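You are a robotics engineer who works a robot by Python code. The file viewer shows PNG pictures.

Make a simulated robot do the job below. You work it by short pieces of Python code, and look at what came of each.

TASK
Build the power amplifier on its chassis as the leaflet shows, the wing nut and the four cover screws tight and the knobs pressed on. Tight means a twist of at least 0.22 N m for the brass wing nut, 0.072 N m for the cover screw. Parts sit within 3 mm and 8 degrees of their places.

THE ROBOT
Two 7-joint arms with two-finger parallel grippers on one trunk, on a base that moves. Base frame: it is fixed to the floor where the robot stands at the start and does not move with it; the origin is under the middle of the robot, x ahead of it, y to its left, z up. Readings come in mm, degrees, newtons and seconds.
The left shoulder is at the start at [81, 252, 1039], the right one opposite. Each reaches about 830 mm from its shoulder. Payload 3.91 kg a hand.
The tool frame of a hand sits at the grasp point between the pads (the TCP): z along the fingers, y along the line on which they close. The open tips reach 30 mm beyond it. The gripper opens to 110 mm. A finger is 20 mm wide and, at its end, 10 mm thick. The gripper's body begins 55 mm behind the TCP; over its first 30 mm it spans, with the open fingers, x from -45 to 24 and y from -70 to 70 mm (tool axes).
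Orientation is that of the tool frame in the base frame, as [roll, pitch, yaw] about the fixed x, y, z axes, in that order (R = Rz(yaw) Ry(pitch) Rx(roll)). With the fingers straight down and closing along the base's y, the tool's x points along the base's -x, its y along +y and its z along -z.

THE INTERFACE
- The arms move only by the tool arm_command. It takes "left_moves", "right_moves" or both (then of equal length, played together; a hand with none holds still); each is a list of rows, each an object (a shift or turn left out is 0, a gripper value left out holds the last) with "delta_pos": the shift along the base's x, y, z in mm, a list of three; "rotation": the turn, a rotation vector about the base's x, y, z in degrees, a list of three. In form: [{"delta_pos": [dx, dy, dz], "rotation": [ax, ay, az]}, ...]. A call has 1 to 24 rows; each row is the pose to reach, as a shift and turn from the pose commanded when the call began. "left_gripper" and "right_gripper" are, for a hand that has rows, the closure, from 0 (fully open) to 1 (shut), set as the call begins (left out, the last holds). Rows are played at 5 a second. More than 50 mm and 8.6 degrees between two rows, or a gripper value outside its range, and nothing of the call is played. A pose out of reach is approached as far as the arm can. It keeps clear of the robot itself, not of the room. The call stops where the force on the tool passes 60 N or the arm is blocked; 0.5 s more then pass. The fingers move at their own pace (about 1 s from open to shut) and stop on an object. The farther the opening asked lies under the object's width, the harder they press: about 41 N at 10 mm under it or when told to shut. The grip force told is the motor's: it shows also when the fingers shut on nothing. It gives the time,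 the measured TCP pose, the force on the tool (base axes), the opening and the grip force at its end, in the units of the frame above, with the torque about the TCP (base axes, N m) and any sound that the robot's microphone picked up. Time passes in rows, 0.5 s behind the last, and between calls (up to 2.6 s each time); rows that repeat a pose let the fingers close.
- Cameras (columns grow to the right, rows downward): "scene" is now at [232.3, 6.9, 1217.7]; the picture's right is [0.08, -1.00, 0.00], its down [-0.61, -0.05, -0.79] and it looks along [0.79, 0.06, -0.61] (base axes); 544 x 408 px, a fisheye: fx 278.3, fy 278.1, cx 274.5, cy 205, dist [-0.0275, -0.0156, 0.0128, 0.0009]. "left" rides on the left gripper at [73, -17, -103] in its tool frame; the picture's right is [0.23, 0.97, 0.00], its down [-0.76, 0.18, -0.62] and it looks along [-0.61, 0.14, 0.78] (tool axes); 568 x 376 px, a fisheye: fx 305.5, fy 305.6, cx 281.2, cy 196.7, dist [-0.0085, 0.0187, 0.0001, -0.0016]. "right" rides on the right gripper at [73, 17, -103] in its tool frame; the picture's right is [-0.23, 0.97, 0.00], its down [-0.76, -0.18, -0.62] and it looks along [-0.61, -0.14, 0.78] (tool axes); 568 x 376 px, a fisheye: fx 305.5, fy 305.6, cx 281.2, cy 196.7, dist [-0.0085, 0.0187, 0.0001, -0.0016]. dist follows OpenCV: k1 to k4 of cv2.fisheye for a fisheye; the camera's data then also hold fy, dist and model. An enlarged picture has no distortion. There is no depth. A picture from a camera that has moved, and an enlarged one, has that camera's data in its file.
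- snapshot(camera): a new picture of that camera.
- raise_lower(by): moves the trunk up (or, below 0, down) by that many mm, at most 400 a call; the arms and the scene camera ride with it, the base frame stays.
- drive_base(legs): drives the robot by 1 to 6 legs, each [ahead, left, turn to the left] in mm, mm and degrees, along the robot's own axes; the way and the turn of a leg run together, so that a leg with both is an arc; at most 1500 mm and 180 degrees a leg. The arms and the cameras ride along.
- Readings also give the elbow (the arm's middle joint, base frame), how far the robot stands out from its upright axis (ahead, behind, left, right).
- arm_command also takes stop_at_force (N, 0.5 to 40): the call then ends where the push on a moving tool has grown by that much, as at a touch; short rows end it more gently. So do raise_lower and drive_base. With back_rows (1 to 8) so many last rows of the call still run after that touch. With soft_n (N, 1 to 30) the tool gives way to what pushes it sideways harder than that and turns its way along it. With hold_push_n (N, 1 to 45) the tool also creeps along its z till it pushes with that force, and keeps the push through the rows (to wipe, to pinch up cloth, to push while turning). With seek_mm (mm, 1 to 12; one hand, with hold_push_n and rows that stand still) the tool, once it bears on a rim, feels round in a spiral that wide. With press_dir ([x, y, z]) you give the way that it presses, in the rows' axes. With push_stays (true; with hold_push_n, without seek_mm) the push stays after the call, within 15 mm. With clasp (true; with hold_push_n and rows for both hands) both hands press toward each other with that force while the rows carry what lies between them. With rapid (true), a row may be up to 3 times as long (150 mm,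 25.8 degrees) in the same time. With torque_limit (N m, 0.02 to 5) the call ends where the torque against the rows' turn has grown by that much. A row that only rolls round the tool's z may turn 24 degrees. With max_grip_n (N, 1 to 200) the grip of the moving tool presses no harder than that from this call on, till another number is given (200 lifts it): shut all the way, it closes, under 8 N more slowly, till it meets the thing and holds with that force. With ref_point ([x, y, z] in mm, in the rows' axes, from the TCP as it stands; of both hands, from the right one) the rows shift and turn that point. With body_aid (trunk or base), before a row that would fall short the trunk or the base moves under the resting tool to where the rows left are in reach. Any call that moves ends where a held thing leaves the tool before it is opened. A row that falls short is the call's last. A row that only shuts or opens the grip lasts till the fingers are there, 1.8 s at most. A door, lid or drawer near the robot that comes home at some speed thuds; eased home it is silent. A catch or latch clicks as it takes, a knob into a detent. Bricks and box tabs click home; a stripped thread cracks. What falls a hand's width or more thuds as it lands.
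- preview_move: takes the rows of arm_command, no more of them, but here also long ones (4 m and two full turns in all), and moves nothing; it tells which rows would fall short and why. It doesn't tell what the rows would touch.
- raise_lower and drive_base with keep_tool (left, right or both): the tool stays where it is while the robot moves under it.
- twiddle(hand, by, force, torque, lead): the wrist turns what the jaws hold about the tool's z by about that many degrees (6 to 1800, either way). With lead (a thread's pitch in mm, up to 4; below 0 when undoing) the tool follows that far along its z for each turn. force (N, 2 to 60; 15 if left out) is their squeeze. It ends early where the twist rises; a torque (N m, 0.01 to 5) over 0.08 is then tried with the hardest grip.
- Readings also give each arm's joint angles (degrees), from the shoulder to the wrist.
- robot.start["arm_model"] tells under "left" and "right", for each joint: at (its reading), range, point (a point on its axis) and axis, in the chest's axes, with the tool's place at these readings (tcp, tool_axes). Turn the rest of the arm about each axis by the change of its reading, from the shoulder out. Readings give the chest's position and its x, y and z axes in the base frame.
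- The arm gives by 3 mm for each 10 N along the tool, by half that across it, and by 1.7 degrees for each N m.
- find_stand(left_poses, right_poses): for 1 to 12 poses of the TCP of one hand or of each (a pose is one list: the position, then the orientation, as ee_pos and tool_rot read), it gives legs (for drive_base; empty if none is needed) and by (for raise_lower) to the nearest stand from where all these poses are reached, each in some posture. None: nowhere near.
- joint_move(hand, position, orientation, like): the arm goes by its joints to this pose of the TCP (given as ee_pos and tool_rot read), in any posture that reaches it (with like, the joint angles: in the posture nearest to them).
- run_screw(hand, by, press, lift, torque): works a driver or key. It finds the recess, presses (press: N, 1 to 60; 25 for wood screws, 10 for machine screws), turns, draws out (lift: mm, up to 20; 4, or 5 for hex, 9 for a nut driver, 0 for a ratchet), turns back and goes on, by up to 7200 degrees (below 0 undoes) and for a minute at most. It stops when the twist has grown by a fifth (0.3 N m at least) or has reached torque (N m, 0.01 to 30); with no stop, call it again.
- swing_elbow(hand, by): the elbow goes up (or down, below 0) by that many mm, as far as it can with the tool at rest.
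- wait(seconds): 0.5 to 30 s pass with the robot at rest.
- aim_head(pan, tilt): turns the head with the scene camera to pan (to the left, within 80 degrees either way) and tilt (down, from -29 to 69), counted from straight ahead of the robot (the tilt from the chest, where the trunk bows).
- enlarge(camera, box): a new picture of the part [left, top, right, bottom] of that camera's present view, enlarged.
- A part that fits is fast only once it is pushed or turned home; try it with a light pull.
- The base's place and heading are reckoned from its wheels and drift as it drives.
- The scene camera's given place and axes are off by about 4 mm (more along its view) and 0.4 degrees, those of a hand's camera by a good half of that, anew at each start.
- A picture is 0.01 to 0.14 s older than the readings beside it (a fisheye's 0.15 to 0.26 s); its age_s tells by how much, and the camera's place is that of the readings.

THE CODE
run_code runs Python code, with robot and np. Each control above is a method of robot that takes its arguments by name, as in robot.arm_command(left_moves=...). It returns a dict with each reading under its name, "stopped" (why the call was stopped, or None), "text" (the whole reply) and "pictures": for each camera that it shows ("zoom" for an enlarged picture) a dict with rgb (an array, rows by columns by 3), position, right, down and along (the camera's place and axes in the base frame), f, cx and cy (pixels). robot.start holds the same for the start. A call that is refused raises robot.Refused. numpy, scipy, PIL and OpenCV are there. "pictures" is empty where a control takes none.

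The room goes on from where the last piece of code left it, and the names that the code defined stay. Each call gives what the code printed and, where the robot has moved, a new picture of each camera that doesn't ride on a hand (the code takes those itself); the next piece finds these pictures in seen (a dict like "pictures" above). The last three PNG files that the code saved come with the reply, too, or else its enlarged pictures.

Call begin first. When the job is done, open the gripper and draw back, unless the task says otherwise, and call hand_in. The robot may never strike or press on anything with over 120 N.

Request:
begin()

```text
The code runs in /workdir/runs/start0.
clock: 0.0
left_ee_pos: [514.0, 190.6, 1051.1]
left_tool_rot: [-179.9, 0.1, -180.0]
left_contact_force: [-0.9, 0.0, -0.4]
left_ft_torque: [-0.01, 0.01, 0.0]
left_width: 110.0
left_gripper_force: 0.1
left_joint angles: [134.9, 35.2, -70.4, 93.5, -78.1, 115.2, -117.4]
left_elbow: [362.0, 421.3, 1104.3]
right_ee_pos: [500.4, -157.1, 951.6]
right_tool_rot: [-180.0, 0.0, 180.0]
right_contact_force: [-0.2, 0.6, 1.1]
right_ft_torque: [-0.01, 0.0, 0.0]
right_width: 109.9
right_gripper_force: 0.0
right_joint angles: [115.5, 32.1, -61.4, 103.7, -91.3, 115.2, -110.5]
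right_elbow: [376.9, -405.5, 1010.2]
trunk travel left (down, up): [-300.0, 214.0]
robot x, y, heading: [-1.1, 0.6, -0.3]
stands out: [564.0, 316.0, 497.0, 482.0]
chest position: [63.8, -0.1, 1049.4]
chest axes: [[0.8328, 0.0, -0.5536], [0.0, 1.0, 0.0], [0.5536, 0.0, 0.8328]]
head pan, tilt: [4.5, 37.8]
at 0 s; pictures: scene
```

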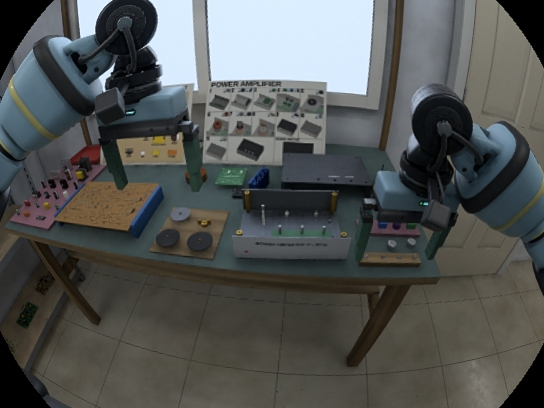

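```python
from PIL import Image
import cv2, json
def save(p,name,scale=1):
    im=Image.fromarray(p['rgb'] if isinstance(p,dict) else p)
    if scale!=1: im=im.resize((int(im.width*scale),int(im.height*scale)),Image.LANCZOS)
    im.save(name)
r=robot.enlarge(camera='scene',box=[195,72,335,172]); print(r['text']); p=r['pictures']['zoom']; print(p['rgb'].shape,{k:v for k,v in p.items() if k!='rgb'})
save(p,'a.png')
r=robot.enlarge(camera='scene',box=[210,145,390,275]); save(r['pictures']['zoom'],'b.png')
r=robot.enlarge(camera='scene',box=[0,100,230,270]); save(r['pictures']['zoom'],'c.png')
print(robot.start.keys()); print(robot.start['arm_model'])
```

```text
3.46 times; it has an f, cx and cy of its own
(544, 544, 3) {'position': array([ 232.3,    6.9, 1217.7]), 'right': array([ 0.079 , -0.9969,  0.    ]), 'down': array([-0.6106, -0.0484, -0.7905]), 'along': array([ 0.788 ,  0.0625, -0.6125]), 'f': 961.8, 'cx': 310.6, 'cy': 589.6, 'age_s': 0.183}
dict_keys(['stopped', 'text', 'clock', 'left_ee_pos', 'left_tool_rot', 'left_contact_force', 'left_ft_torque', 'left_width', 'left_gripper_force', 'left_joint angles', 'left_elbow', 'right_ee_pos', 'right_tool_rot', 'right_contact_force', 'right_ft_torque', 'right_width', 'right_gripper_force', 'right_joint angles', 'right_elbow', 'trunk travel left (down, up)', 'robot x, y, heading', 'stands out', 'chest position', 'chest axes', 'head pan, tilt', 'pictures', 'arm_model'])
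{'left': {'at': [134.94, 35.19, -70.39, 93.45, -78.11, 115.16, -117.43], 'range': [[-66.0, 170.0], [-23.0, 147.0], [-147.0, 147.0], [2.0, 144.0], [-164.0, 164.0], [-115.0, 115.0], [-172.0, 172.0]], 'point': [[20.0, 182.0, 0.0], [20.0, 252.0, 0.0], [77.8, 309.5, 57.6], [216.9, 420.7, 210.7], [245.5, 357.6, 286.7], [269.0, 189.8, 408.9], [299.4, 189.8, 363.1]], 'axis': [[0.0, -1.0, 0.0], [-0.7064, 0.0, 0.7078], [-0.5785, -0.5763, -0.5773], [0.8023, -0.2743, -0.5301], [-0.1121, 0.8031, -0.5852], [0.739, 0.4611, 0.4912], [-0.5536, 0.0001, 0.8328]], 'slides': [False, False, False, False, False, False, False], 'tcp': [374.1, 189.8, 250.7], 'tool_axes': [[-0.8328, -0.0005, -0.5536], [-0.0004, 1.0, -0.0003], [0.5536, -0.0001, -0.8328]]}, 'right': {'at': [115.52, 32.12, -61.36, 103.66, -91.27, 115.16, -110.49], 'range': [[-66.0, 170.0], [-23.0, 147.0], [-147.0, 147.0], [2.0, 144.0], [-164.0, 164.0], [-115.0, 115.0], [-172.0, 172.0]], 'point': [[20.0, -182.0, 0.0], [20.0, -252.0, 0.0], [96.3, -305.1, 36.4], [280.8, -406.6, 140.4], [307.4, -333.5, 207.6], [313.2, -156.4, 318.2], [343.7, -156.4, 272.4]], 'axis': [[0.0, -1.0, 0.0], [0.4308, 0.0, -0.9024], [0.7643, -0.5317, 0.3649], [-0.6081, -0.4059, 0.6823], [0.0281, 0.8479, 0.5294], [-0.7797, 0.35, -0.5192], [0.5542, -0.0001, -0.8324]], 'slides': [False, False, False, False, False, False, False], 'tcp': [418.5, -156.4, 160.1], 'tool_axes': [[-0.8324, 0.0, -0.5542], [0.0001, 1.0, -0.0001], [0.5542, -0.0001, -0.8324]]}}
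at 0 s; pictures: a.png, b.png, c.png
```

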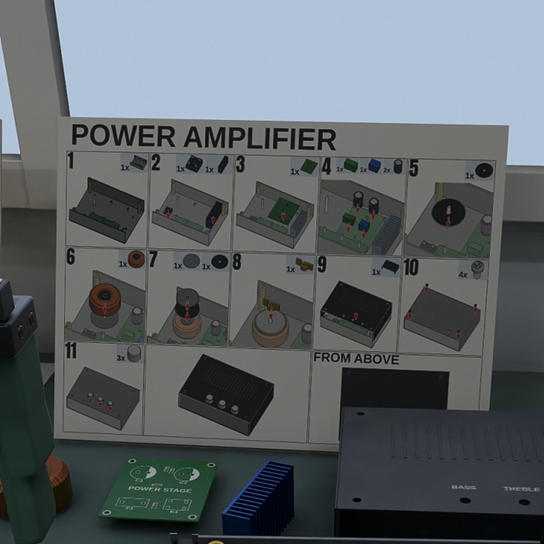

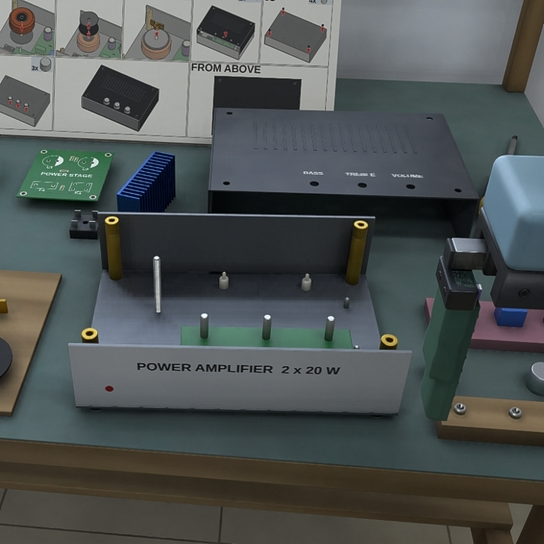

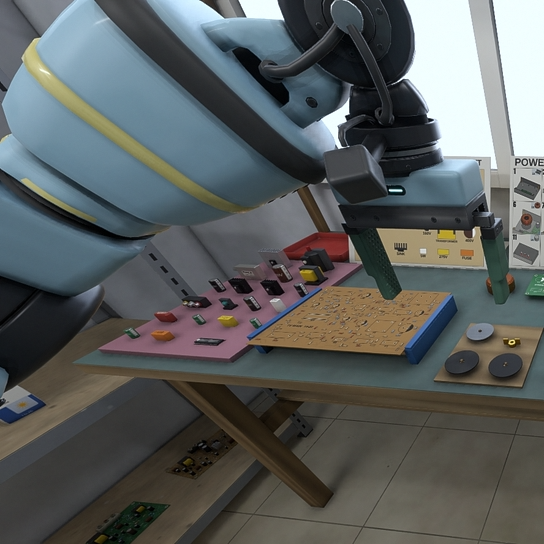

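```python
def Z(cam,box):
    return robot.enlarge(camera=cam,box=list(box))['pictures']['zoom']
def S(cam):
    return robot.snapshot(camera=cam)['pictures'][cam]
a=Z('scene',[205,85,275,145]); b=Z('scene',[260,85,330,145])
save(np.hstack([a['rgb'],b['rgb']]),'a.png',1.6)
l=S('left'); r=S('right')
save(l,'b.png',2); save(r,'c.png',2)
print({k:v for k,v in l.items() if k!='rgb'})
print({k:v for k,v in r.items() if k!='rgb'})
```

```text
{'position': array([ 441.6,  172.7, 1154. ]), 'right': array([-0.2277,  0.9737,  0.    ]), 'down': array([0.761 , 0.1779, 0.6238]), 'along': array([ 0.6075,  0.142 , -0.7816]), 'f': 305.5, 'cx': 281.2, 'cy': 196.7, 'fy': 305.6, 'dist': array([-0.0085,  0.0187,  0.0001, -0.0016]), 'model': 'fisheye', 'age_s': 0.201}
{'position': array([ 429.3, -139.6, 1054.9]), 'right': array([2.274e-01, 9.737e-01, 8.000e-04]), 'down': array([ 0.7613, -0.1784,  0.6234]), 'along': array([ 0.6072, -0.1412, -0.7819]), 'f': 305.5, 'cx': 281.2, 'cy': 196.7, 'fy': 305.6, 'dist': array([-0.0085,  0.0187,  0.0001, -0.0016]), 'model': 'fisheye', 'age_s': 0.181}
at 0 s; pictures: a.png, b.png, c.png
```

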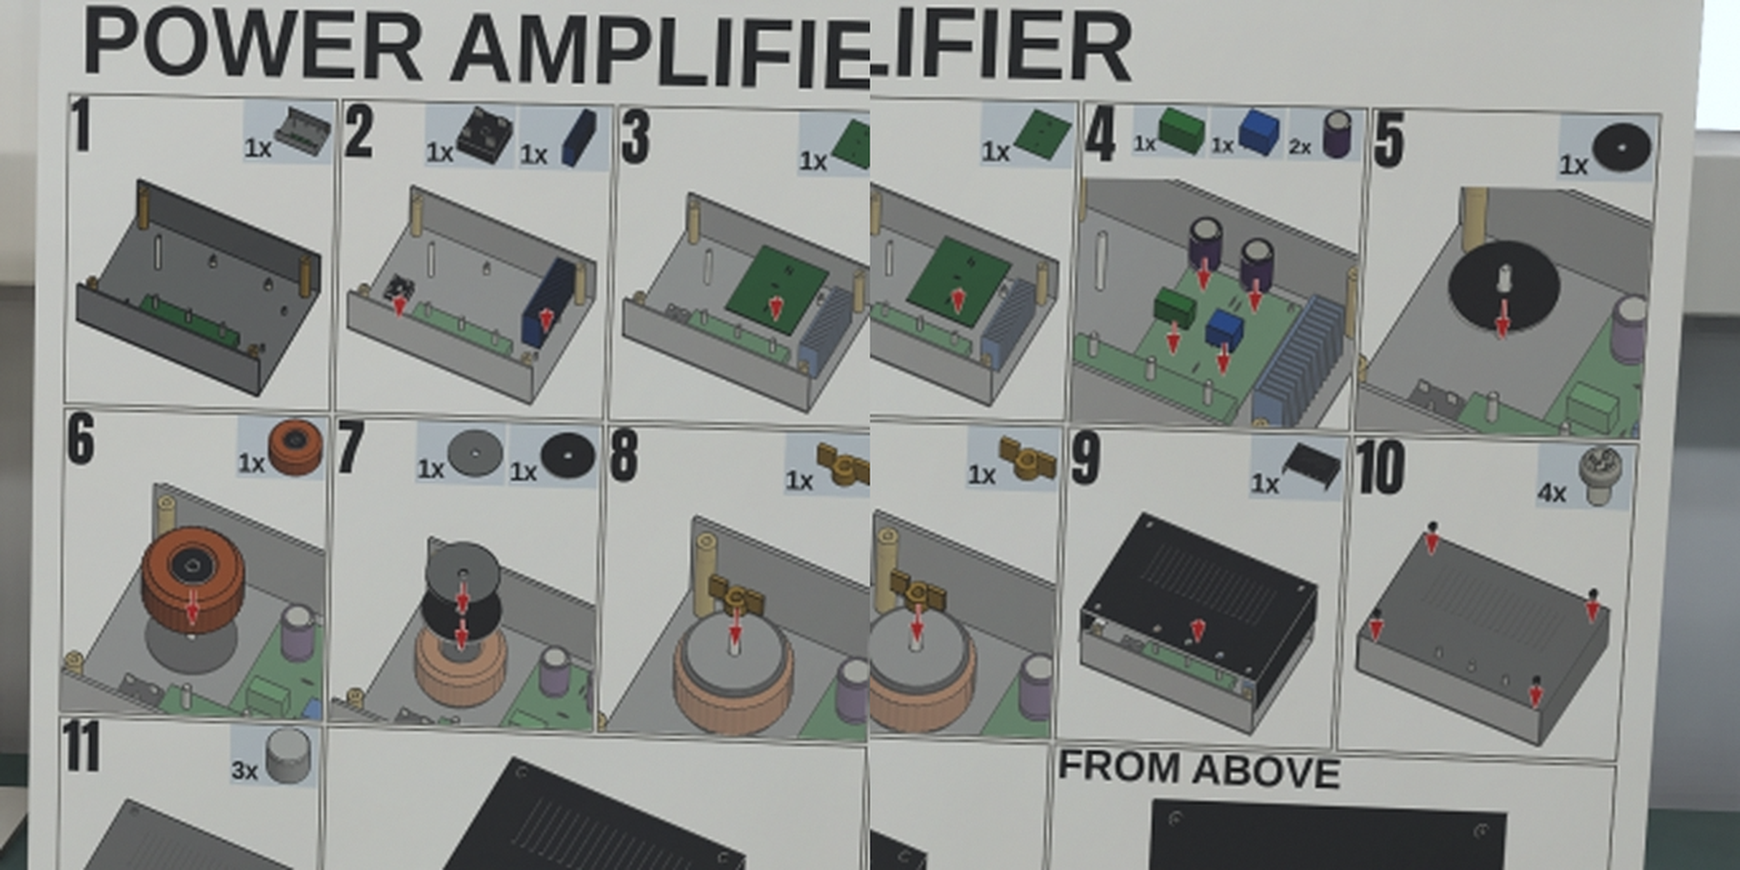

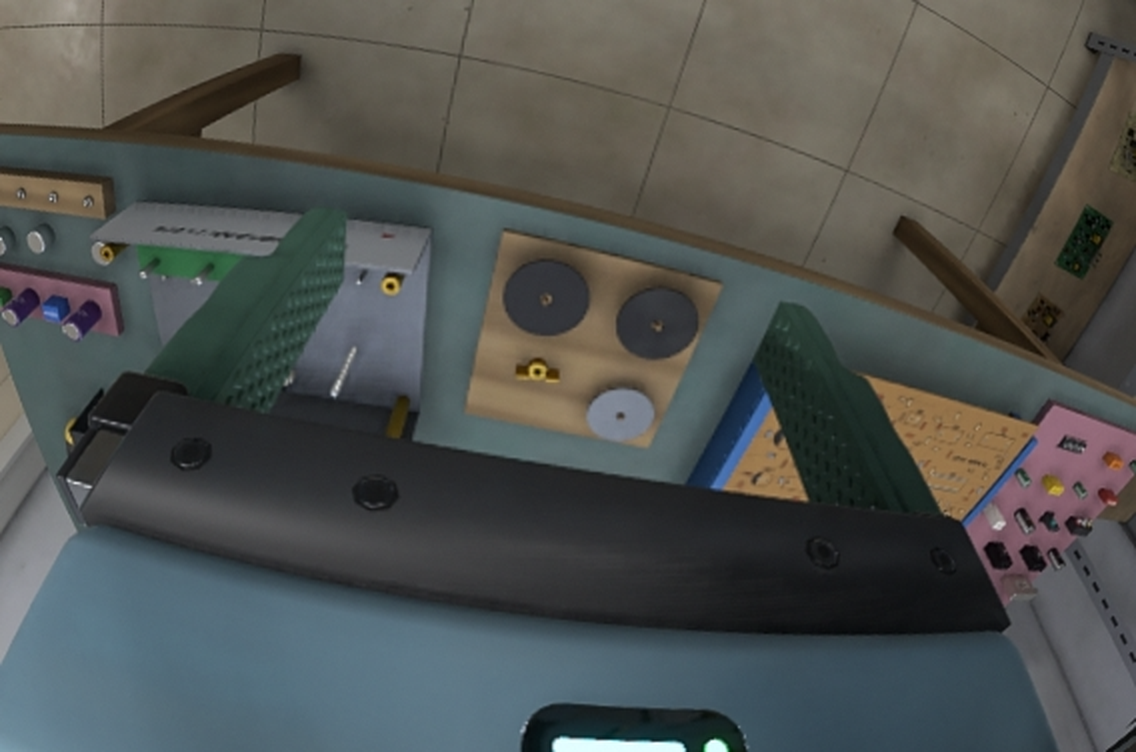

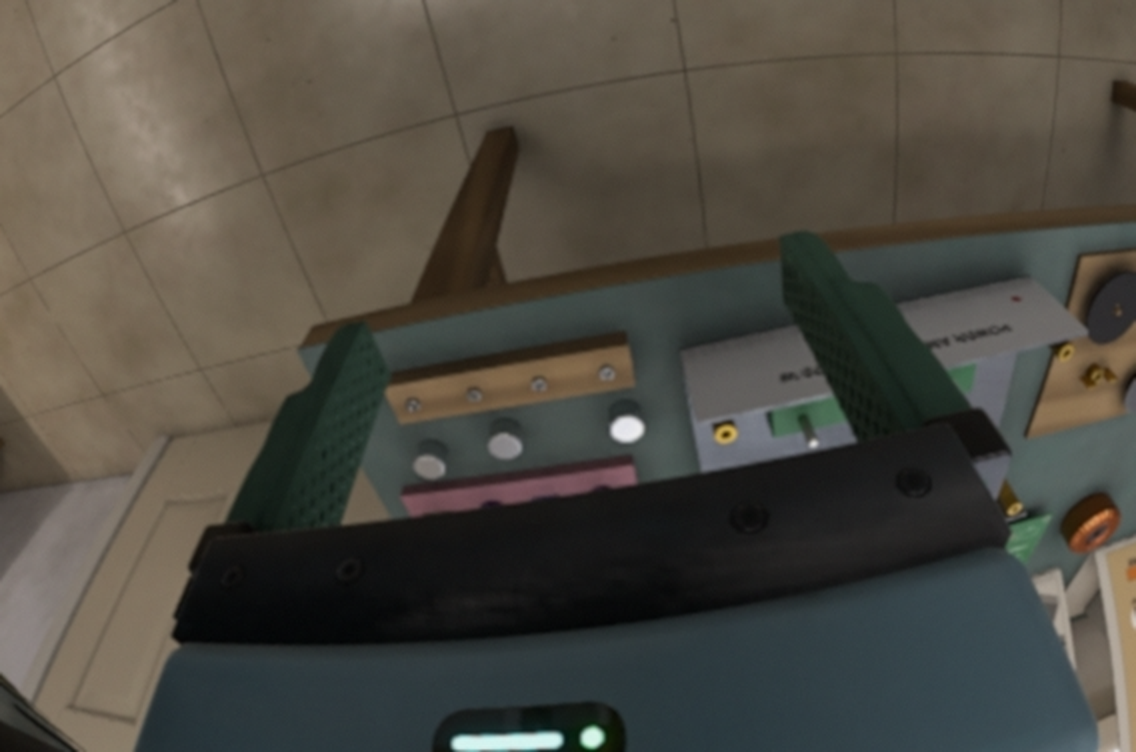

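```python
from scipy.spatial.transform import Rotation as Rot
from scipy.optimize import least_squares
np.set_printoptions(precision=2,suppress=True,linewidth=160)
def camR(p): return np.array([p['right'],p['down'],p['along']],float).T
def ray(p,u,v):
    fx=p['f']; fy=p.get('fy',fx)
    x=(u-p['cx'])/fx; y=(v-p['cy'])/fy
    if p.get('model')=='fisheye':
        k=p['dist']; td=np.hypot(x,y); t=td
        for i in range(20):
            t=td/(1+k[0]*t**2+k[1]*t**4+k[2]*t**6+k[3]*t**8)
        d=np.array([np.sin(t)*x/max(td,1e-9),np.sin(t)*y/max(td,1e-9),np.cos(t)])
    else: d=np.array([x,y,1.])
    d=camR(p)@d
    return np.array(p['position'],float),d/np.linalg.norm(d)
def proj(p,P):
    P=np.asarray(P,float); q=(P-p['position'])@camR(p)
    fx=p['f']; fy=p.get('fy',fx)
    if p.get('model')=='fisheye':
        k=p['dist']; r=np.hypot(q[...,0],q[...,1]); t=np.arctan2(r,q[...,2])
        td=t*(1+k[0]*t**2+k[1]*t**4+k[2]*t**6+k[3]*t**8); s=td/np.maximum(r,1e-9)
        return np.stack([p['cx']+fx*q[...,0]*s,p['cy']+fy*q[...,1]*s],-1)
    return np.stack([p['cx']+fx*q[...,0]/q[...,2],p['cy']+fy*q[...,1]/q[...,2]],-1)
def onz(p,u,v,z):
    o,d=ray(p,u,v); return o+d*(z-o[2])/d[2]
def tri(*obs):
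    A=np.zeros((3,3));b=np.zeros(3);L=[]
    for p,u,v in obs:
        o,d=ray(p,u,v); M=np.eye(3)-np.outer(d,d); A+=M; b+=M@o; L.append((o,M))
    X=np.linalg.solve(A,b)
    return X,np.array([np.linalg.norm(M@(X-o)) for o,M in L])
sc=S('scene')
print(tri((l,546/2,298/2),(r,1117/2,310/2),(sc,200,241)))
print(tri((l,391/2,284/2),(r,1065/2,351/2),(sc,239,232)))
print(tri((l,105/2,252/2),(r,725/2,433/2),(sc,342,234)))
print(tri((l,88/2,201/2),(r,607/2,373/2)))
a=Z('scene',[330,130,460,290]); save(a,'a.png',1.5)
a=Z('scene',[270,125,340,175]); save(a,'b.png',1.5)
```

```text
(array([656.34, 210.76, 775.96]), array([2.23, 4.48, 2.39]))
(array([637.42, 109.79, 828.54]), array([2.55, 2.97, 2.07]))
(array([ 642.27, -102.91,  833.7 ]), array([2.  , 3.47, 4.56]))
(array([ 630.97, -160.94,  781.77]), array([1.59, 1.59]))
at 0 s; pictures: a.png, b.png
```

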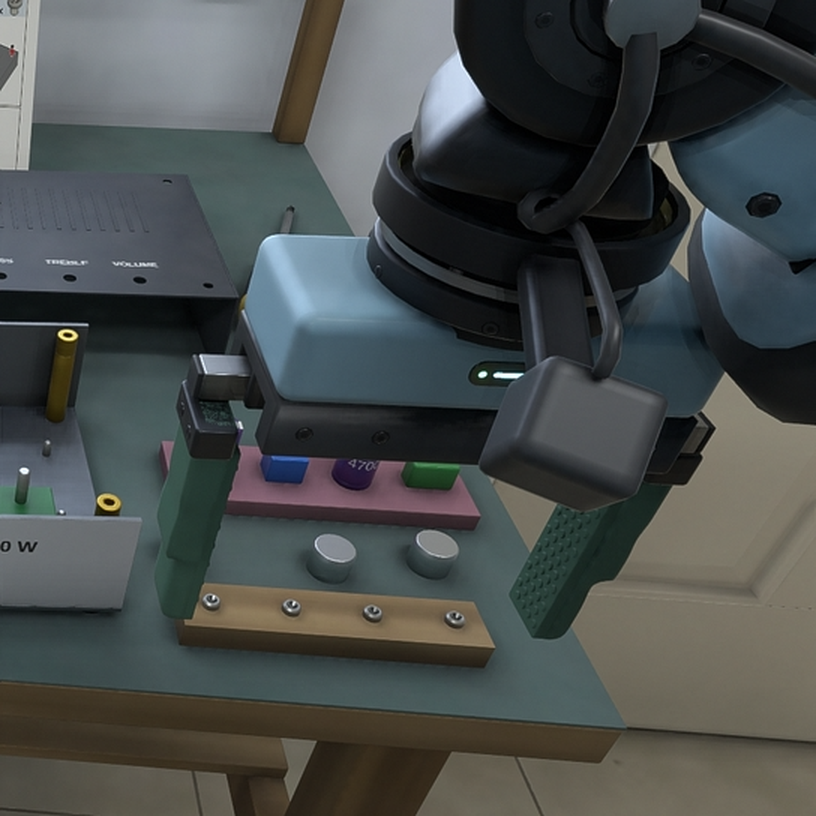

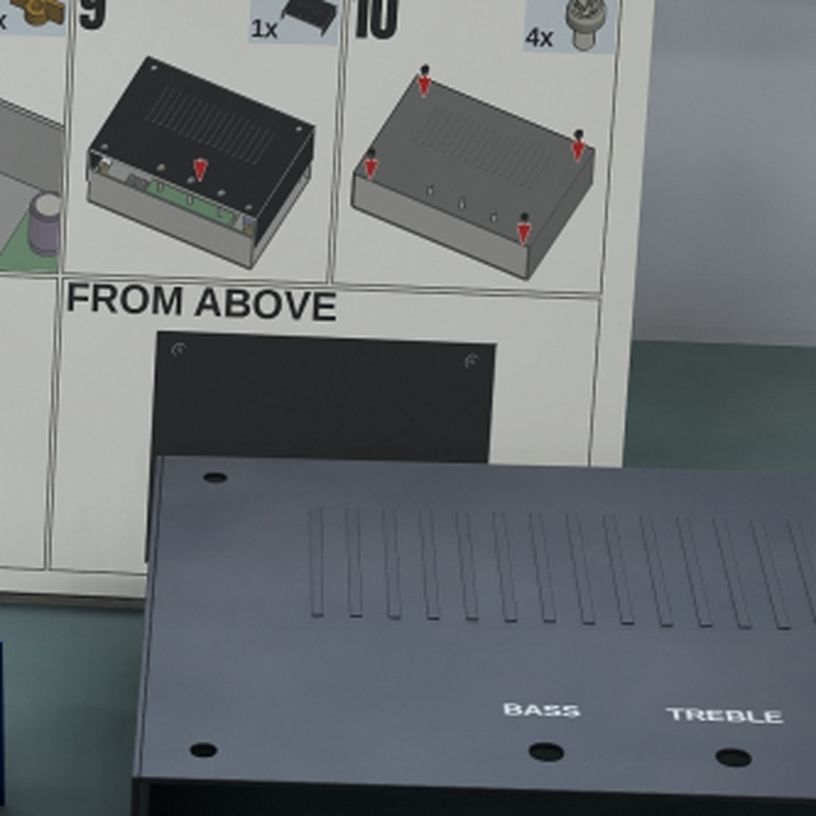

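```python
ST={}
def upd(r):
    for k,v in r.items():
        if k not in('pictures','text'): ST[k]=v
    return r
upd(robot.start)
def eul(e): return Rot.from_euler('xyz',e,degrees=True)
def pos(h): return np.array(ST[h+'_ee_pos'],float)
def rot(h): return eul(ST[h+'_tool_rot'])
def force(h): return np.array(ST[h+'_contact_force'],float)
DOWN=eul([180,0,180])
def Rz(a): return Rot.from_euler('z',a,degrees=True)
def Ry(a): return Rot.from_euler('y',a,degrees=True)
def Rx(a): return Rot.from_euler('x',a,degrees=True)
def ori(yaw=0,tilt=0): return Rz(yaw)*Ry(tilt)*DOWN   # tilt>0: fingers swing back toward camera side
def show(h):
    print(h,'pos',pos(h),'rot',ST[h+'_tool_rot'],'F',force(h),'T',ST[h+'_ft_torque'],'w',ST[h+'_width'],'g',ST[h+'_gripper_force'],'J',ST[h+'_joint angles'],'stop:',ST.get('stopped'))
def mkrows(dp,rv,step=40,astep=7.5,hold=0,nmin=1):
    dp=np.asarray(dp,float); rv=np.asarray(rv,float)
    n=int(max(nmin,np.ceil(np.linalg.norm(dp)/step),np.ceil(np.linalg.norm(rv)/astep)))
    rows=[{'delta_pos':(dp*i/n).tolist(),'rotation':(rv*i/n).tolist()} for i in range(1,n+1)]
    return rows+[rows[-1]]*hold
def cmd(h,rows,grip=None,**kw):
    a={h+'_moves':rows}
    if grip is not None: a[h+'_gripper']=float(grip)
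    r=upd(robot.arm_command(**a,**kw))
    return r
def rel(h,dp=(0,0,0),rv=(0,0,0),step=40,astep=7.5,hold=0,nmin=1,grip=None,**kw):
    return cmd(h,mkrows(dp,rv,step,astep,hold,nmin),grip,**kw)
def goto(h,P=None,R=None,step=40,astep=7.5,grip=None,hold=0,**kw):
    P=pos(h) if P is None else np.asarray(P,float); R=rot(h) if R is None else R
    for it in range(6):
        dp=P-pos(h); rv=(R*rot(h).inv()).as_rotvec(degrees=True)
        n=max(np.linalg.norm(dp)/step,np.linalg.norm(rv)/astep)
        f=1 if n<=24-hold else (23.5-hold)/n
        r=rel(h,dp*f,rv*f,step,astep,hold,grip=grip,**kw)
        if r['stopped']: print('STOPPED',r['stopped']); return r
        if f==1: return r
r=goto('right',[500,-330,1080],ori(0)); print(r['text']); print(r['pictures'].keys())
r=goto('left',[500,380,1080],ori(0)); show('left')
r=upd(robot.aim_head(pan=0,tilt=65)); save(r['pictures']['scene'],'a.png',1.5)
r=upd(robot.aim_head(pan=0,tilt=40)); sc=r['pictures']['scene']; save(sc,'b.png',2.5)
```

```text
clock: 1.7
left_ee_pos: [514.1, 190.6, 1050.8]
left_tool_rot: [-179.9, 0.1, -180.0]
left_contact_force: [0.7, 0.0, -0.1]
left_ft_torque: [-0.02, 0.0, 0.03]
left_width: 110.0
left_gripper_force: 0.1
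left_joint angles: [134.5, 35.2, -70.3, 93.6, -78.3, 115.1, -117.4]
left_elbow: [359.8, 420.4, 1108.4]
right_ee_pos: [498.7, -332.1, 1078.5]
right_tool_rot: [179.9, 0.0, 180.0]
right_contact_force: [-0.1, 0.4, -0.3]
right_ft_torque: [-0.05, 0.02, -0.01]
right_width: 109.9
right_gripper_force: 0.1
right_joint angles: [148.0, 53.7, -84.2, 93.3, -72.8, 114.1, -136.0]
right_elbow: [279.3, -502.7, 1133.2]
right joints allow a turn about the tool's z of: [310.0, -30.0]
trunk travel left (down, up): [-300.0, 214.0]
robot x, y, heading: [-1.1, 0.6, -0.3]
stands out: [564.0, 315.0, 497.0, 573.0]
chest position: [64.5, -0.7, 1051.5]
chest axes: [[0.8338, 0.0, -0.552], [0.0, 1.0, 0.0], [0.552, 0.0, 0.8338]]
head pan, tilt: [4.5, 37.8]
dict_keys([])
left pos [ 500.2  379.2 1079.9] rot [-179.8, 0.0, -180.0] F [-0.6  0.  -0.4] T [0.0, -0.02, -0.02] w 110.0 g 0.0 J [150.0, 57.8, -86.8, 89.8, -74.7, 115.2, -144.1] stop: None
Traceback (most recent call last):
  File "code4", line 42, in <module>
    r=upd(robot.aim_head(pan=0,tilt=65)); save(r['pictures']['scene'],'a.png',1.5)
                                               ~~~~~~~~~~~~~^^^^^^^^^
KeyError: 'scene'
at 4 s; pictures: scene
```

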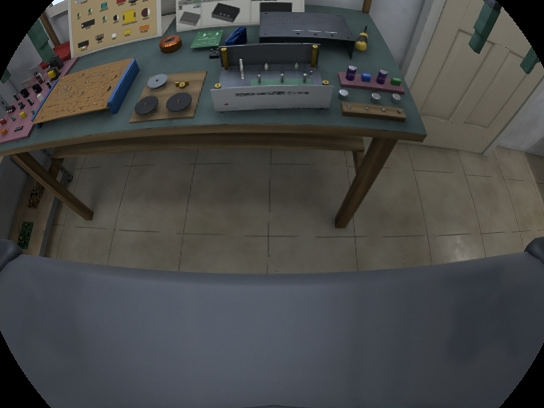

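```python
r=upd(robot.aim_head(pan=0,tilt=40)); sc=S('scene')
a=Z('scene',[290,120,470,280]); save(a,'a.png',2)
b=Z('scene',[160,120,320,260]); save(b,'b.png',2)
print({k:v for k,v in sc.items() if k!='rgb'})
for P in ([650,-200,800],[800,-200,800],[900,-100,850],[950,-200,800],[900,100,800]):
    rows=[{'delta_pos':(np.array(P)-pos('right')).tolist(),'rotation':[0,0,0]}]
    print(P,robot.preview_move(right_moves=rows)['text'])
print(robot.find_stand(right_poses=[[630,-250,790,180,0,180],[950,-200,790,180,0,180],[900,100,790,180,0,180],[900,-100,950,180,0,180]],left_poses=[[650,270,790,180,0,180],[900,250,790,180,0,180],[750,0,800,180,0,180]]))
```

```text
{'position': array([ 231. ,   -0. , 1214.9]), 'right': array([-0., -1.,  0.]), 'down': array([-0.64,  0.  , -0.77]), 'along': array([ 0.77, -0.  , -0.64]), 'f': 278.3, 'cx': 274.5, 'cy': 205.0, 'fy': 278.1, 'dist': array([-0.03, -0.02,  0.01,  0.  ]), 'model': 'fisheye', 'age_s': 0.176}
[650, -200, 800] every row is in reach
[800, -200, 800] right hand would fall short: row 1 (row 1: joint 7 at its end (1 is at the shoulder); short by 111.0 mm and 0.0 degrees; no clear posture reaches the last pose from here; it does with the base 100.0 mm ahead and 0.0 to the left and the trunk moved by -150.0; with body_aid the robot looks for a place from which the rows are in reach)
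[900, -100, 850] right hand would fall short: row 1 (row 1: joint 7 at its end (1 is at the shoulder); short by 243.0 mm and 0.0 degrees; no clear posture reaches the last pose from here; it does with the base 300.0 mm ahead and 0.0 to the left; with body_aid the robot looks for a place from which the rows are in reach)
[950, -200, 800] right hand would fall short: row 1 (row 1: joint 7 at its end (1 is at the shoulder); short by 286.0 mm and 0.0 degrees; no clear posture reaches the last pose from here; it does with the base 300.0 mm ahead and 0.0 to the left; with body_aid the robot looks for a place from which the rows are in reach)
[900, 100, 800] right hand would fall short: row 1 (row 1: the arm is stretched; short by 324.0 mm and 0.0 degrees; no clear posture reaches the last pose from here; it does with the base 450.0 mm ahead and 0.0 to the left; with body_aid the robot looks for a place from which the rows are in reach)
{'stopped': None, 'text': 'legs: [[375.0, 150.0, 0.0]]\nby: 100.0', 'legs': [[375.0, 150.0, 0.0]], 'by': 100.0, 'pictures': {}}
at 6 s; pictures: scene, a.png, b.png
```

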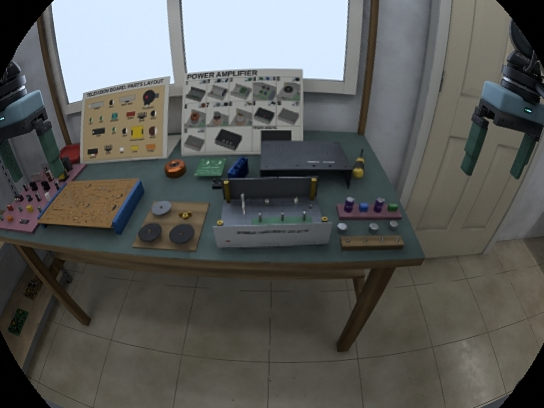

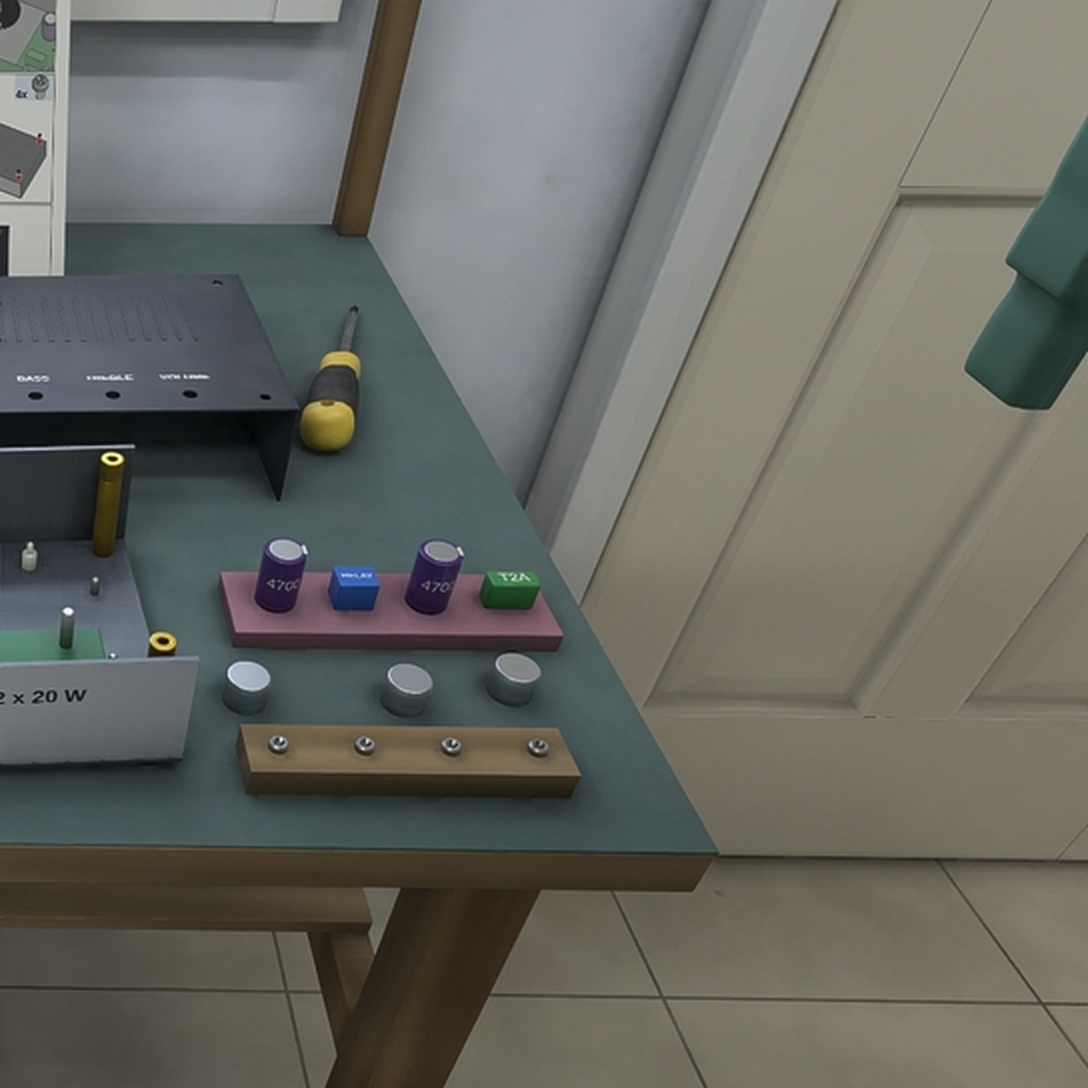

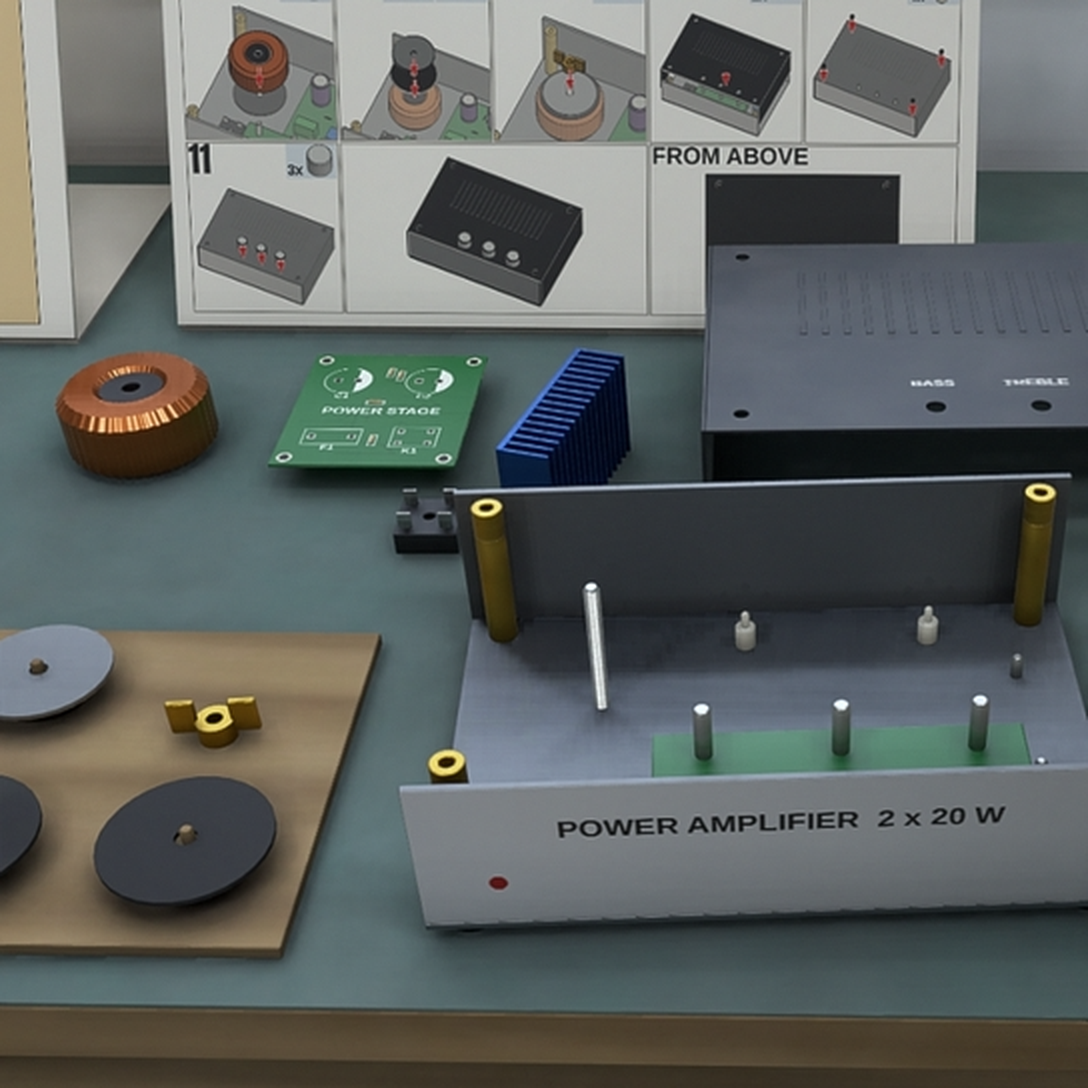

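```python
r=goto('right',[480,-400,1000],ori(-120)); show('right')
p=S('right'); save(p,'a.png',2.5); pb=p
print({k:v for k,v in p.items() if k!='rgb'})
```

```text
right pos [ 481.6 -399.2 1001. ] rot [-179.8, 0.1, 59.8] F [-0.3 -0.2  0.1] T [0.02, -0.01, -0.03] w 109.9 g 0.1 J [149.6, 66.8, -96.3, 101.0, -76.3, 105.3, -24.2] stop: None
{'position': array([ 534. , -344.6, 1104.1]), 'right': array([ 0.73, -0.69, -0.  ]), 'down': array([-0.54, -0.57,  0.62]), 'along': array([-0.43, -0.45, -0.78]), 'f': 305.5, 'cx': 281.2, 'cy': 196.7, 'fy': 305.6, 'dist': array([-0.01,  0.02,  0.  , -0.  ]), 'model': 'fisheye', 'age_s': 0.194}
at 9 s; pictures: scene, a.png
```

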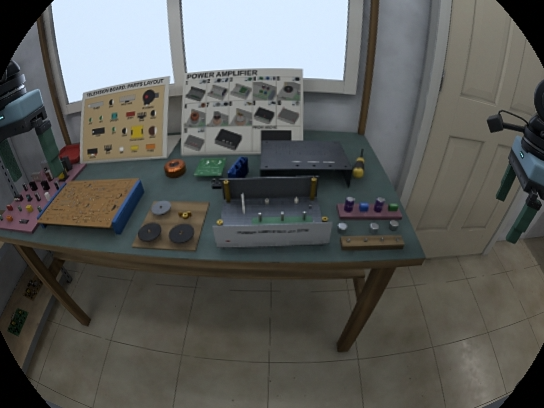

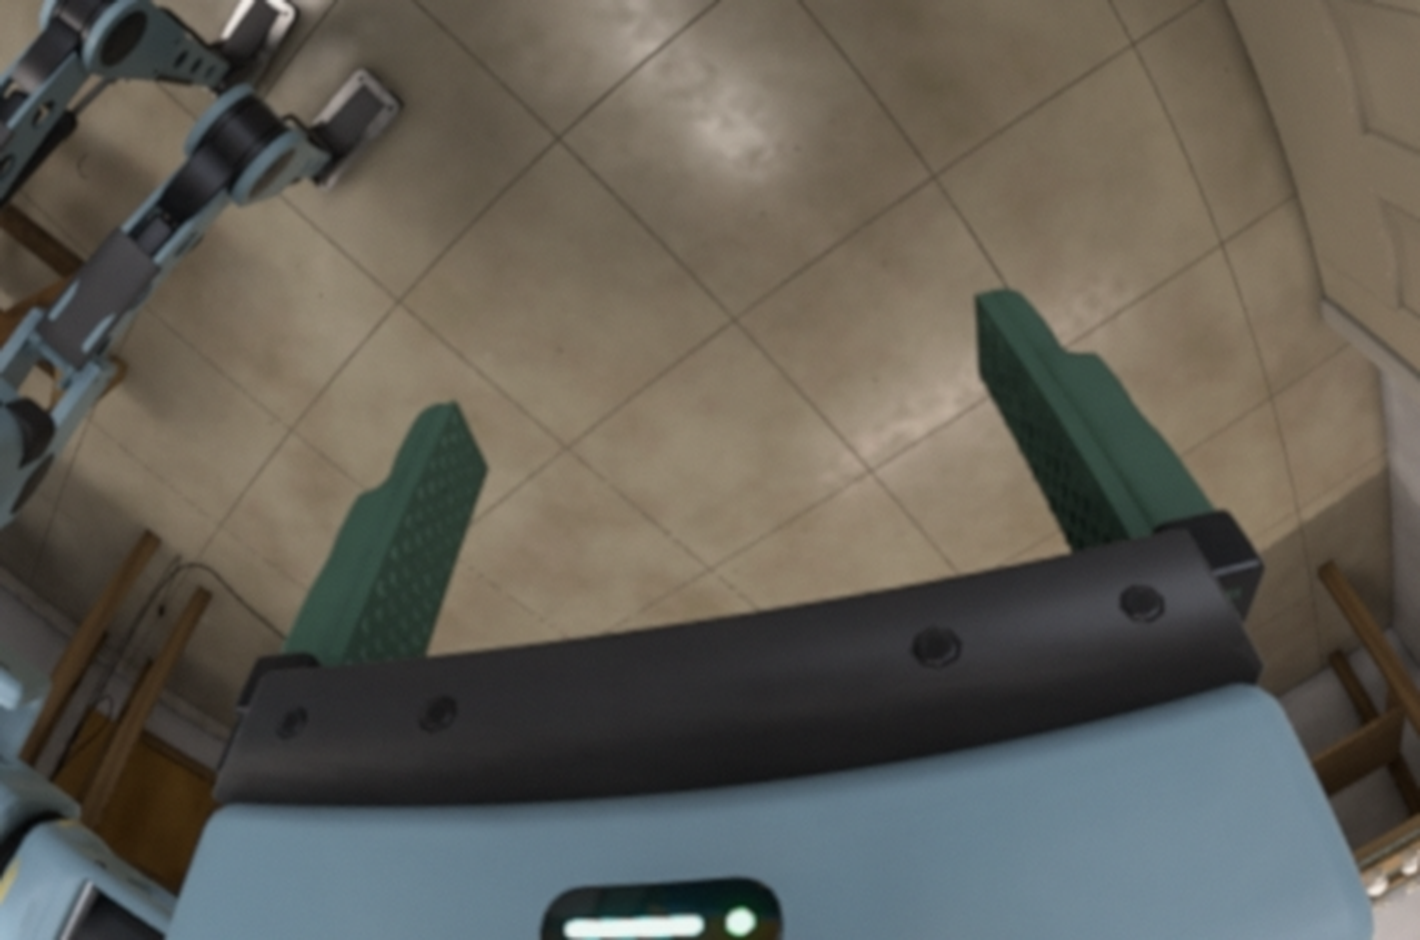

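```python
r=goto('right',[480,-400,1000],ori(-175)); show('right')
r=goto('right',[480,-400,1000],Rz(-225)*Ry(-25)*DOWN); show('right')
p=S('right'); save(p,'a.png',2.5); pb2=p
print({k:v for k,v in p.items() if k!='rgb'}, ST['stands out'],ST['chest position'])
```

```text
right pos [ 480.1 -400.4 1000.1] rot [179.8, 0.2, 4.9] F [ 0.8  0.4 -0.4] T [0.02, -0.01, 0.0] w 109.9 g 0.1 J [151.2, 67.0, -98.9, 101.4, -76.2, 104.3, 30.4] stop: None
right pos [ 480.4 -398.9 1001.5] rot [179.7, 24.6, -44.9] F [ 0.3 -0.3  0.5] T [-0.02, -0.01, 0.03] w 109.9 g 0.1 J [148.1, 62.7, -102.2, 83.8, -56.1, 110.1, 72.1] stop: None
{'position': array([ 547.3, -488.6, 1063.5]), 'right': array([-0.83, -0.55,  0.1 ]), 'down': array([-0.18,  0.43,  0.88]), 'along': array([-0.53,  0.72, -0.46]), 'f': 305.5, 'cx': 281.2, 'cy': 196.7, 'fy': 305.6, 'dist': array([-0.01,  0.02,  0.  , -0.  ]), 'model': 'fisheye', 'age_s': 0.193} [595.0, 315.0, 585.0, 601.0] [64.1, 0.0, 1051.7]
at 13 s; pictures: scene, a.png
```

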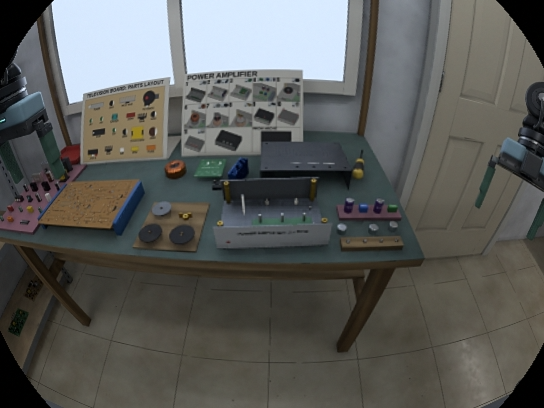

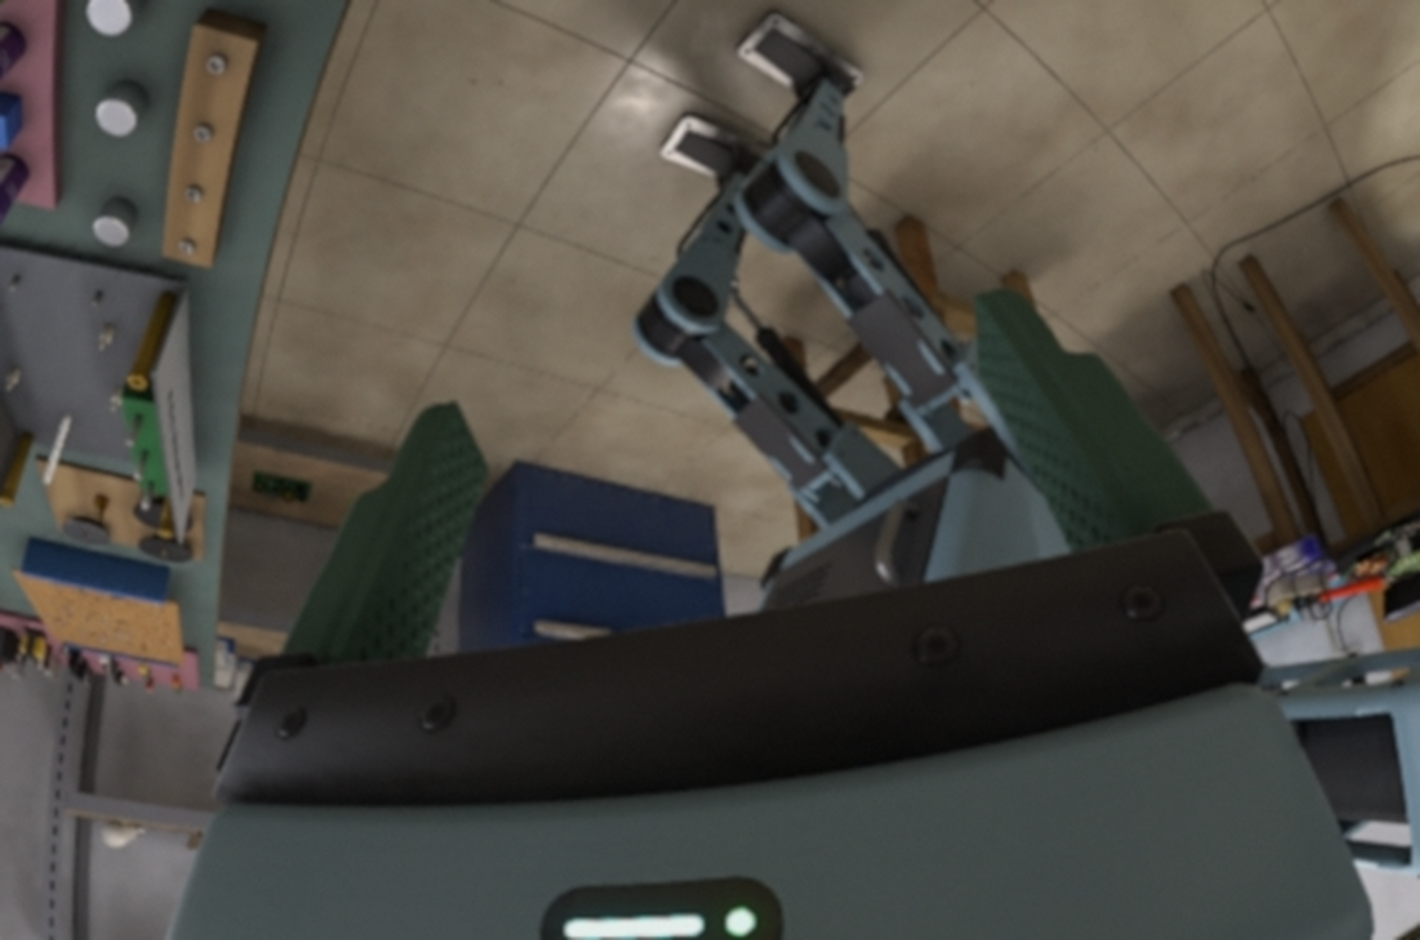

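```python
r=goto('right',[480,-400,1000],ori(-120)); r=goto('right',[480,-380,1020],ori(0)); show('right')
AM=robot.start['arm_model']
def fk(h,q,chest=None):
    m=AM[h]; R=np.eye(3); t=np.zeros(3); pts=[]
    for i in range(7):
        a=np.array(m['axis'][i],float); a/=np.linalg.norm(a); p=np.array(m['point'][i],float)
        pts.append(R@p+t)
        Ri=Rot.from_rotvec(a*np.radians(q[i]-m['at'][i])).as_matrix()
        t=t+R@(p-Ri@p); R=R@Ri
    P=R@np.array(m['tcp'])+t; T=R@np.array(m['tool_axes']).T
    cp,C=chest if chest else (np.array(ST['chest position']),np.array(ST['chest axes']).T)
    return cp+C@P, Rot.from_matrix(C@T), np.array([cp+C@p for p in pts])
for h in('left','right'):
    P,R,pts=fk(h,ST[h+'_joint angles']); print(P,pos(h),R.as_euler('xyz',degrees=True),pts[3],ST[h+'_elbow'])
def ik(h,P,R,q0=None,chest=None,margin=4):
    rg=np.array(AM[h]['range']); lo=rg[:,0]+margin; hi=rg[:,1]-margin
    q0=np.clip(np.array(ST[h+'_joint angles'] if q0 is None else q0,float),lo+.1,hi-.1)
    def f(q):
        p,r,_=fk(h,q,chest); return np.r_[p-P,(r*R.inv()).as_rotvec(degrees=True)*3,(q-q0)*0.005]
    s=least_squares(f,q0,bounds=(lo,hi),max_nfev=60)
    return s.x,np.linalg.norm(s.fun[:6])
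C0=np.array(ST['chest axes']).T
L=[[650,270,790],[650,100,790],[750,60,900],[700,-90,800],[830,145,790],[900,180,790],[890,270,790],[900,180,900],[890,60,820],[700,130,900]]
Rr=[[630,-160,800],[630,-265,800],[715,-200,800],[740,-60,820],[635,110,860],[780,110,860],[635,110,1000],[780,110,1000],[635,-100,1000],[890,-240,790],[890,-200,900]]
for bx,dz in ((300,0),(350,0),(350,100),(400,100)):
    ch=(np.array([64+bx,0,1051+dz]),C0)
    print(bx,dz,[round(ik('left',np.array(P),ori(0),chest=ch)[1]) for P in L],[round(ik('right',np.array(P),ori(0),chest=ch)[1]) for P in Rr])
```

```text
right pos [ 479.  -379.3 1019.2] rot [179.8, -0.2, -179.8] F [ 0.1 -0.1  0. ] T [-0.01, 0.04, 0.0] w 109.9 g 0.0 J [145.0, 64.6, -87.8, 101.3, -75.8, 109.2, -140.8] stop: None
[ 501.46  379.25 1080.06] [ 501.2  379.1 1080.1] [-179.99    0.06 -179.98] [ 260.84  517.05 1133.98] [259.2, 517.5, 1134.9]
[ 479.41 -379.68 1019.5 ] [ 479.  -379.3 1019.2] [ 179.75   -0.32 -179.86] [ 238.96 -539.93 1102.05] [239.0, -539.8, 1104.3]
300 0 [0, 0, 0, 0, 0, 0, 0, 0, 0, 0] [4, 15, 0, 0, 0, 0, 0, 0, 0, 0, 0]
350 0 [33, 2, 0, 0, 0, 0, 0, 0, 0, 0] [35, 48, 0, 0, 0, 0, 0, 0, 0, 0, 0]
350 100 [3, 0, 0, 0, 0, 0, 0, 0, 0, 0] [8, 20, 0, 0, 0, 0, 0, 0, 11, 0, 0]
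400 100 [32, 0, 0, 0, 0, 0, 0, 0, 0, 14] [34, 48, 0, 0, 0, 0, 0, 0, 37, 0, 0]
at 20 s; pictures: scene
```

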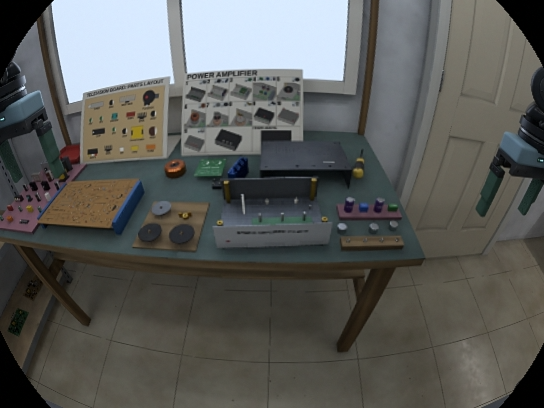

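```python
r=upd(robot.drive_base(legs=[[290,0,0]],stop_at_force=15)); print(r['text'])
upd(robot.aim_head(pan=0,tilt=58)); sc=S('scene'); save(sc,'a.png',2.5)
print({k:v for k,v in sc.items() if k!='rgb'})
```

```text
clock: 26.8
left_ee_pos: [803.6, 376.4, 1078.8]
left_tool_rot: [-180.0, -0.1, 179.8]
left_contact_force: [0.1, -1.1, 0.0]
left_ft_torque: [0.02, 0.02, -0.01]
left_width: 110.0
left_gripper_force: 0.2
left_joint angles: [151.1, 57.7, -88.3, 89.8, -74.3, 114.7, -144.2]
left_elbow: [563.8, 517.2, 1134.2]
right_ee_pos: [778.9, -380.8, 1018.6]
right_tool_rot: [179.8, -0.3, 179.8]
right_contact_force: [0.3, -0.1, 0.3]
right_ft_torque: [0.0, -0.02, 0.01]
right_width: 109.9
right_gripper_force: 0.1
right_joint angles: [145.0, 64.6, -87.8, 101.4, -75.9, 109.2, -140.6]
right_elbow: [536.3, -542.0, 1102.9]
trunk travel left (down, up): [-300.0, 214.0]
robot x, y, heading: [302.1, -0.1, -0.1]
stands out: [554.0, 315.0, 584.0, 608.0]
chest position: [365.9, -0.6, 1049.8]
chest axes: [[0.8329, -0.0033, -0.5534], [0.0039, 1.0, 0.0], [0.5534, -0.0022, 0.8329]]
head pan, tilt: [0.0, 40.0]
{'position': array([ 515.4,   -1.2, 1190.2]), 'right': array([-0., -1.,  0.]), 'down': array([-0.85,  0.  , -0.53]), 'along': array([ 0.53, -0.  , -0.85]), 'f': 278.3, 'cx': 274.5, 'cy': 205.0, 'fy': 278.1, 'dist': array([-0.03, -0.02,  0.01,  0.  ]), 'model': 'fisheye', 'age_s': 0.177}
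at 28 s; pictures: scene, a.png
```

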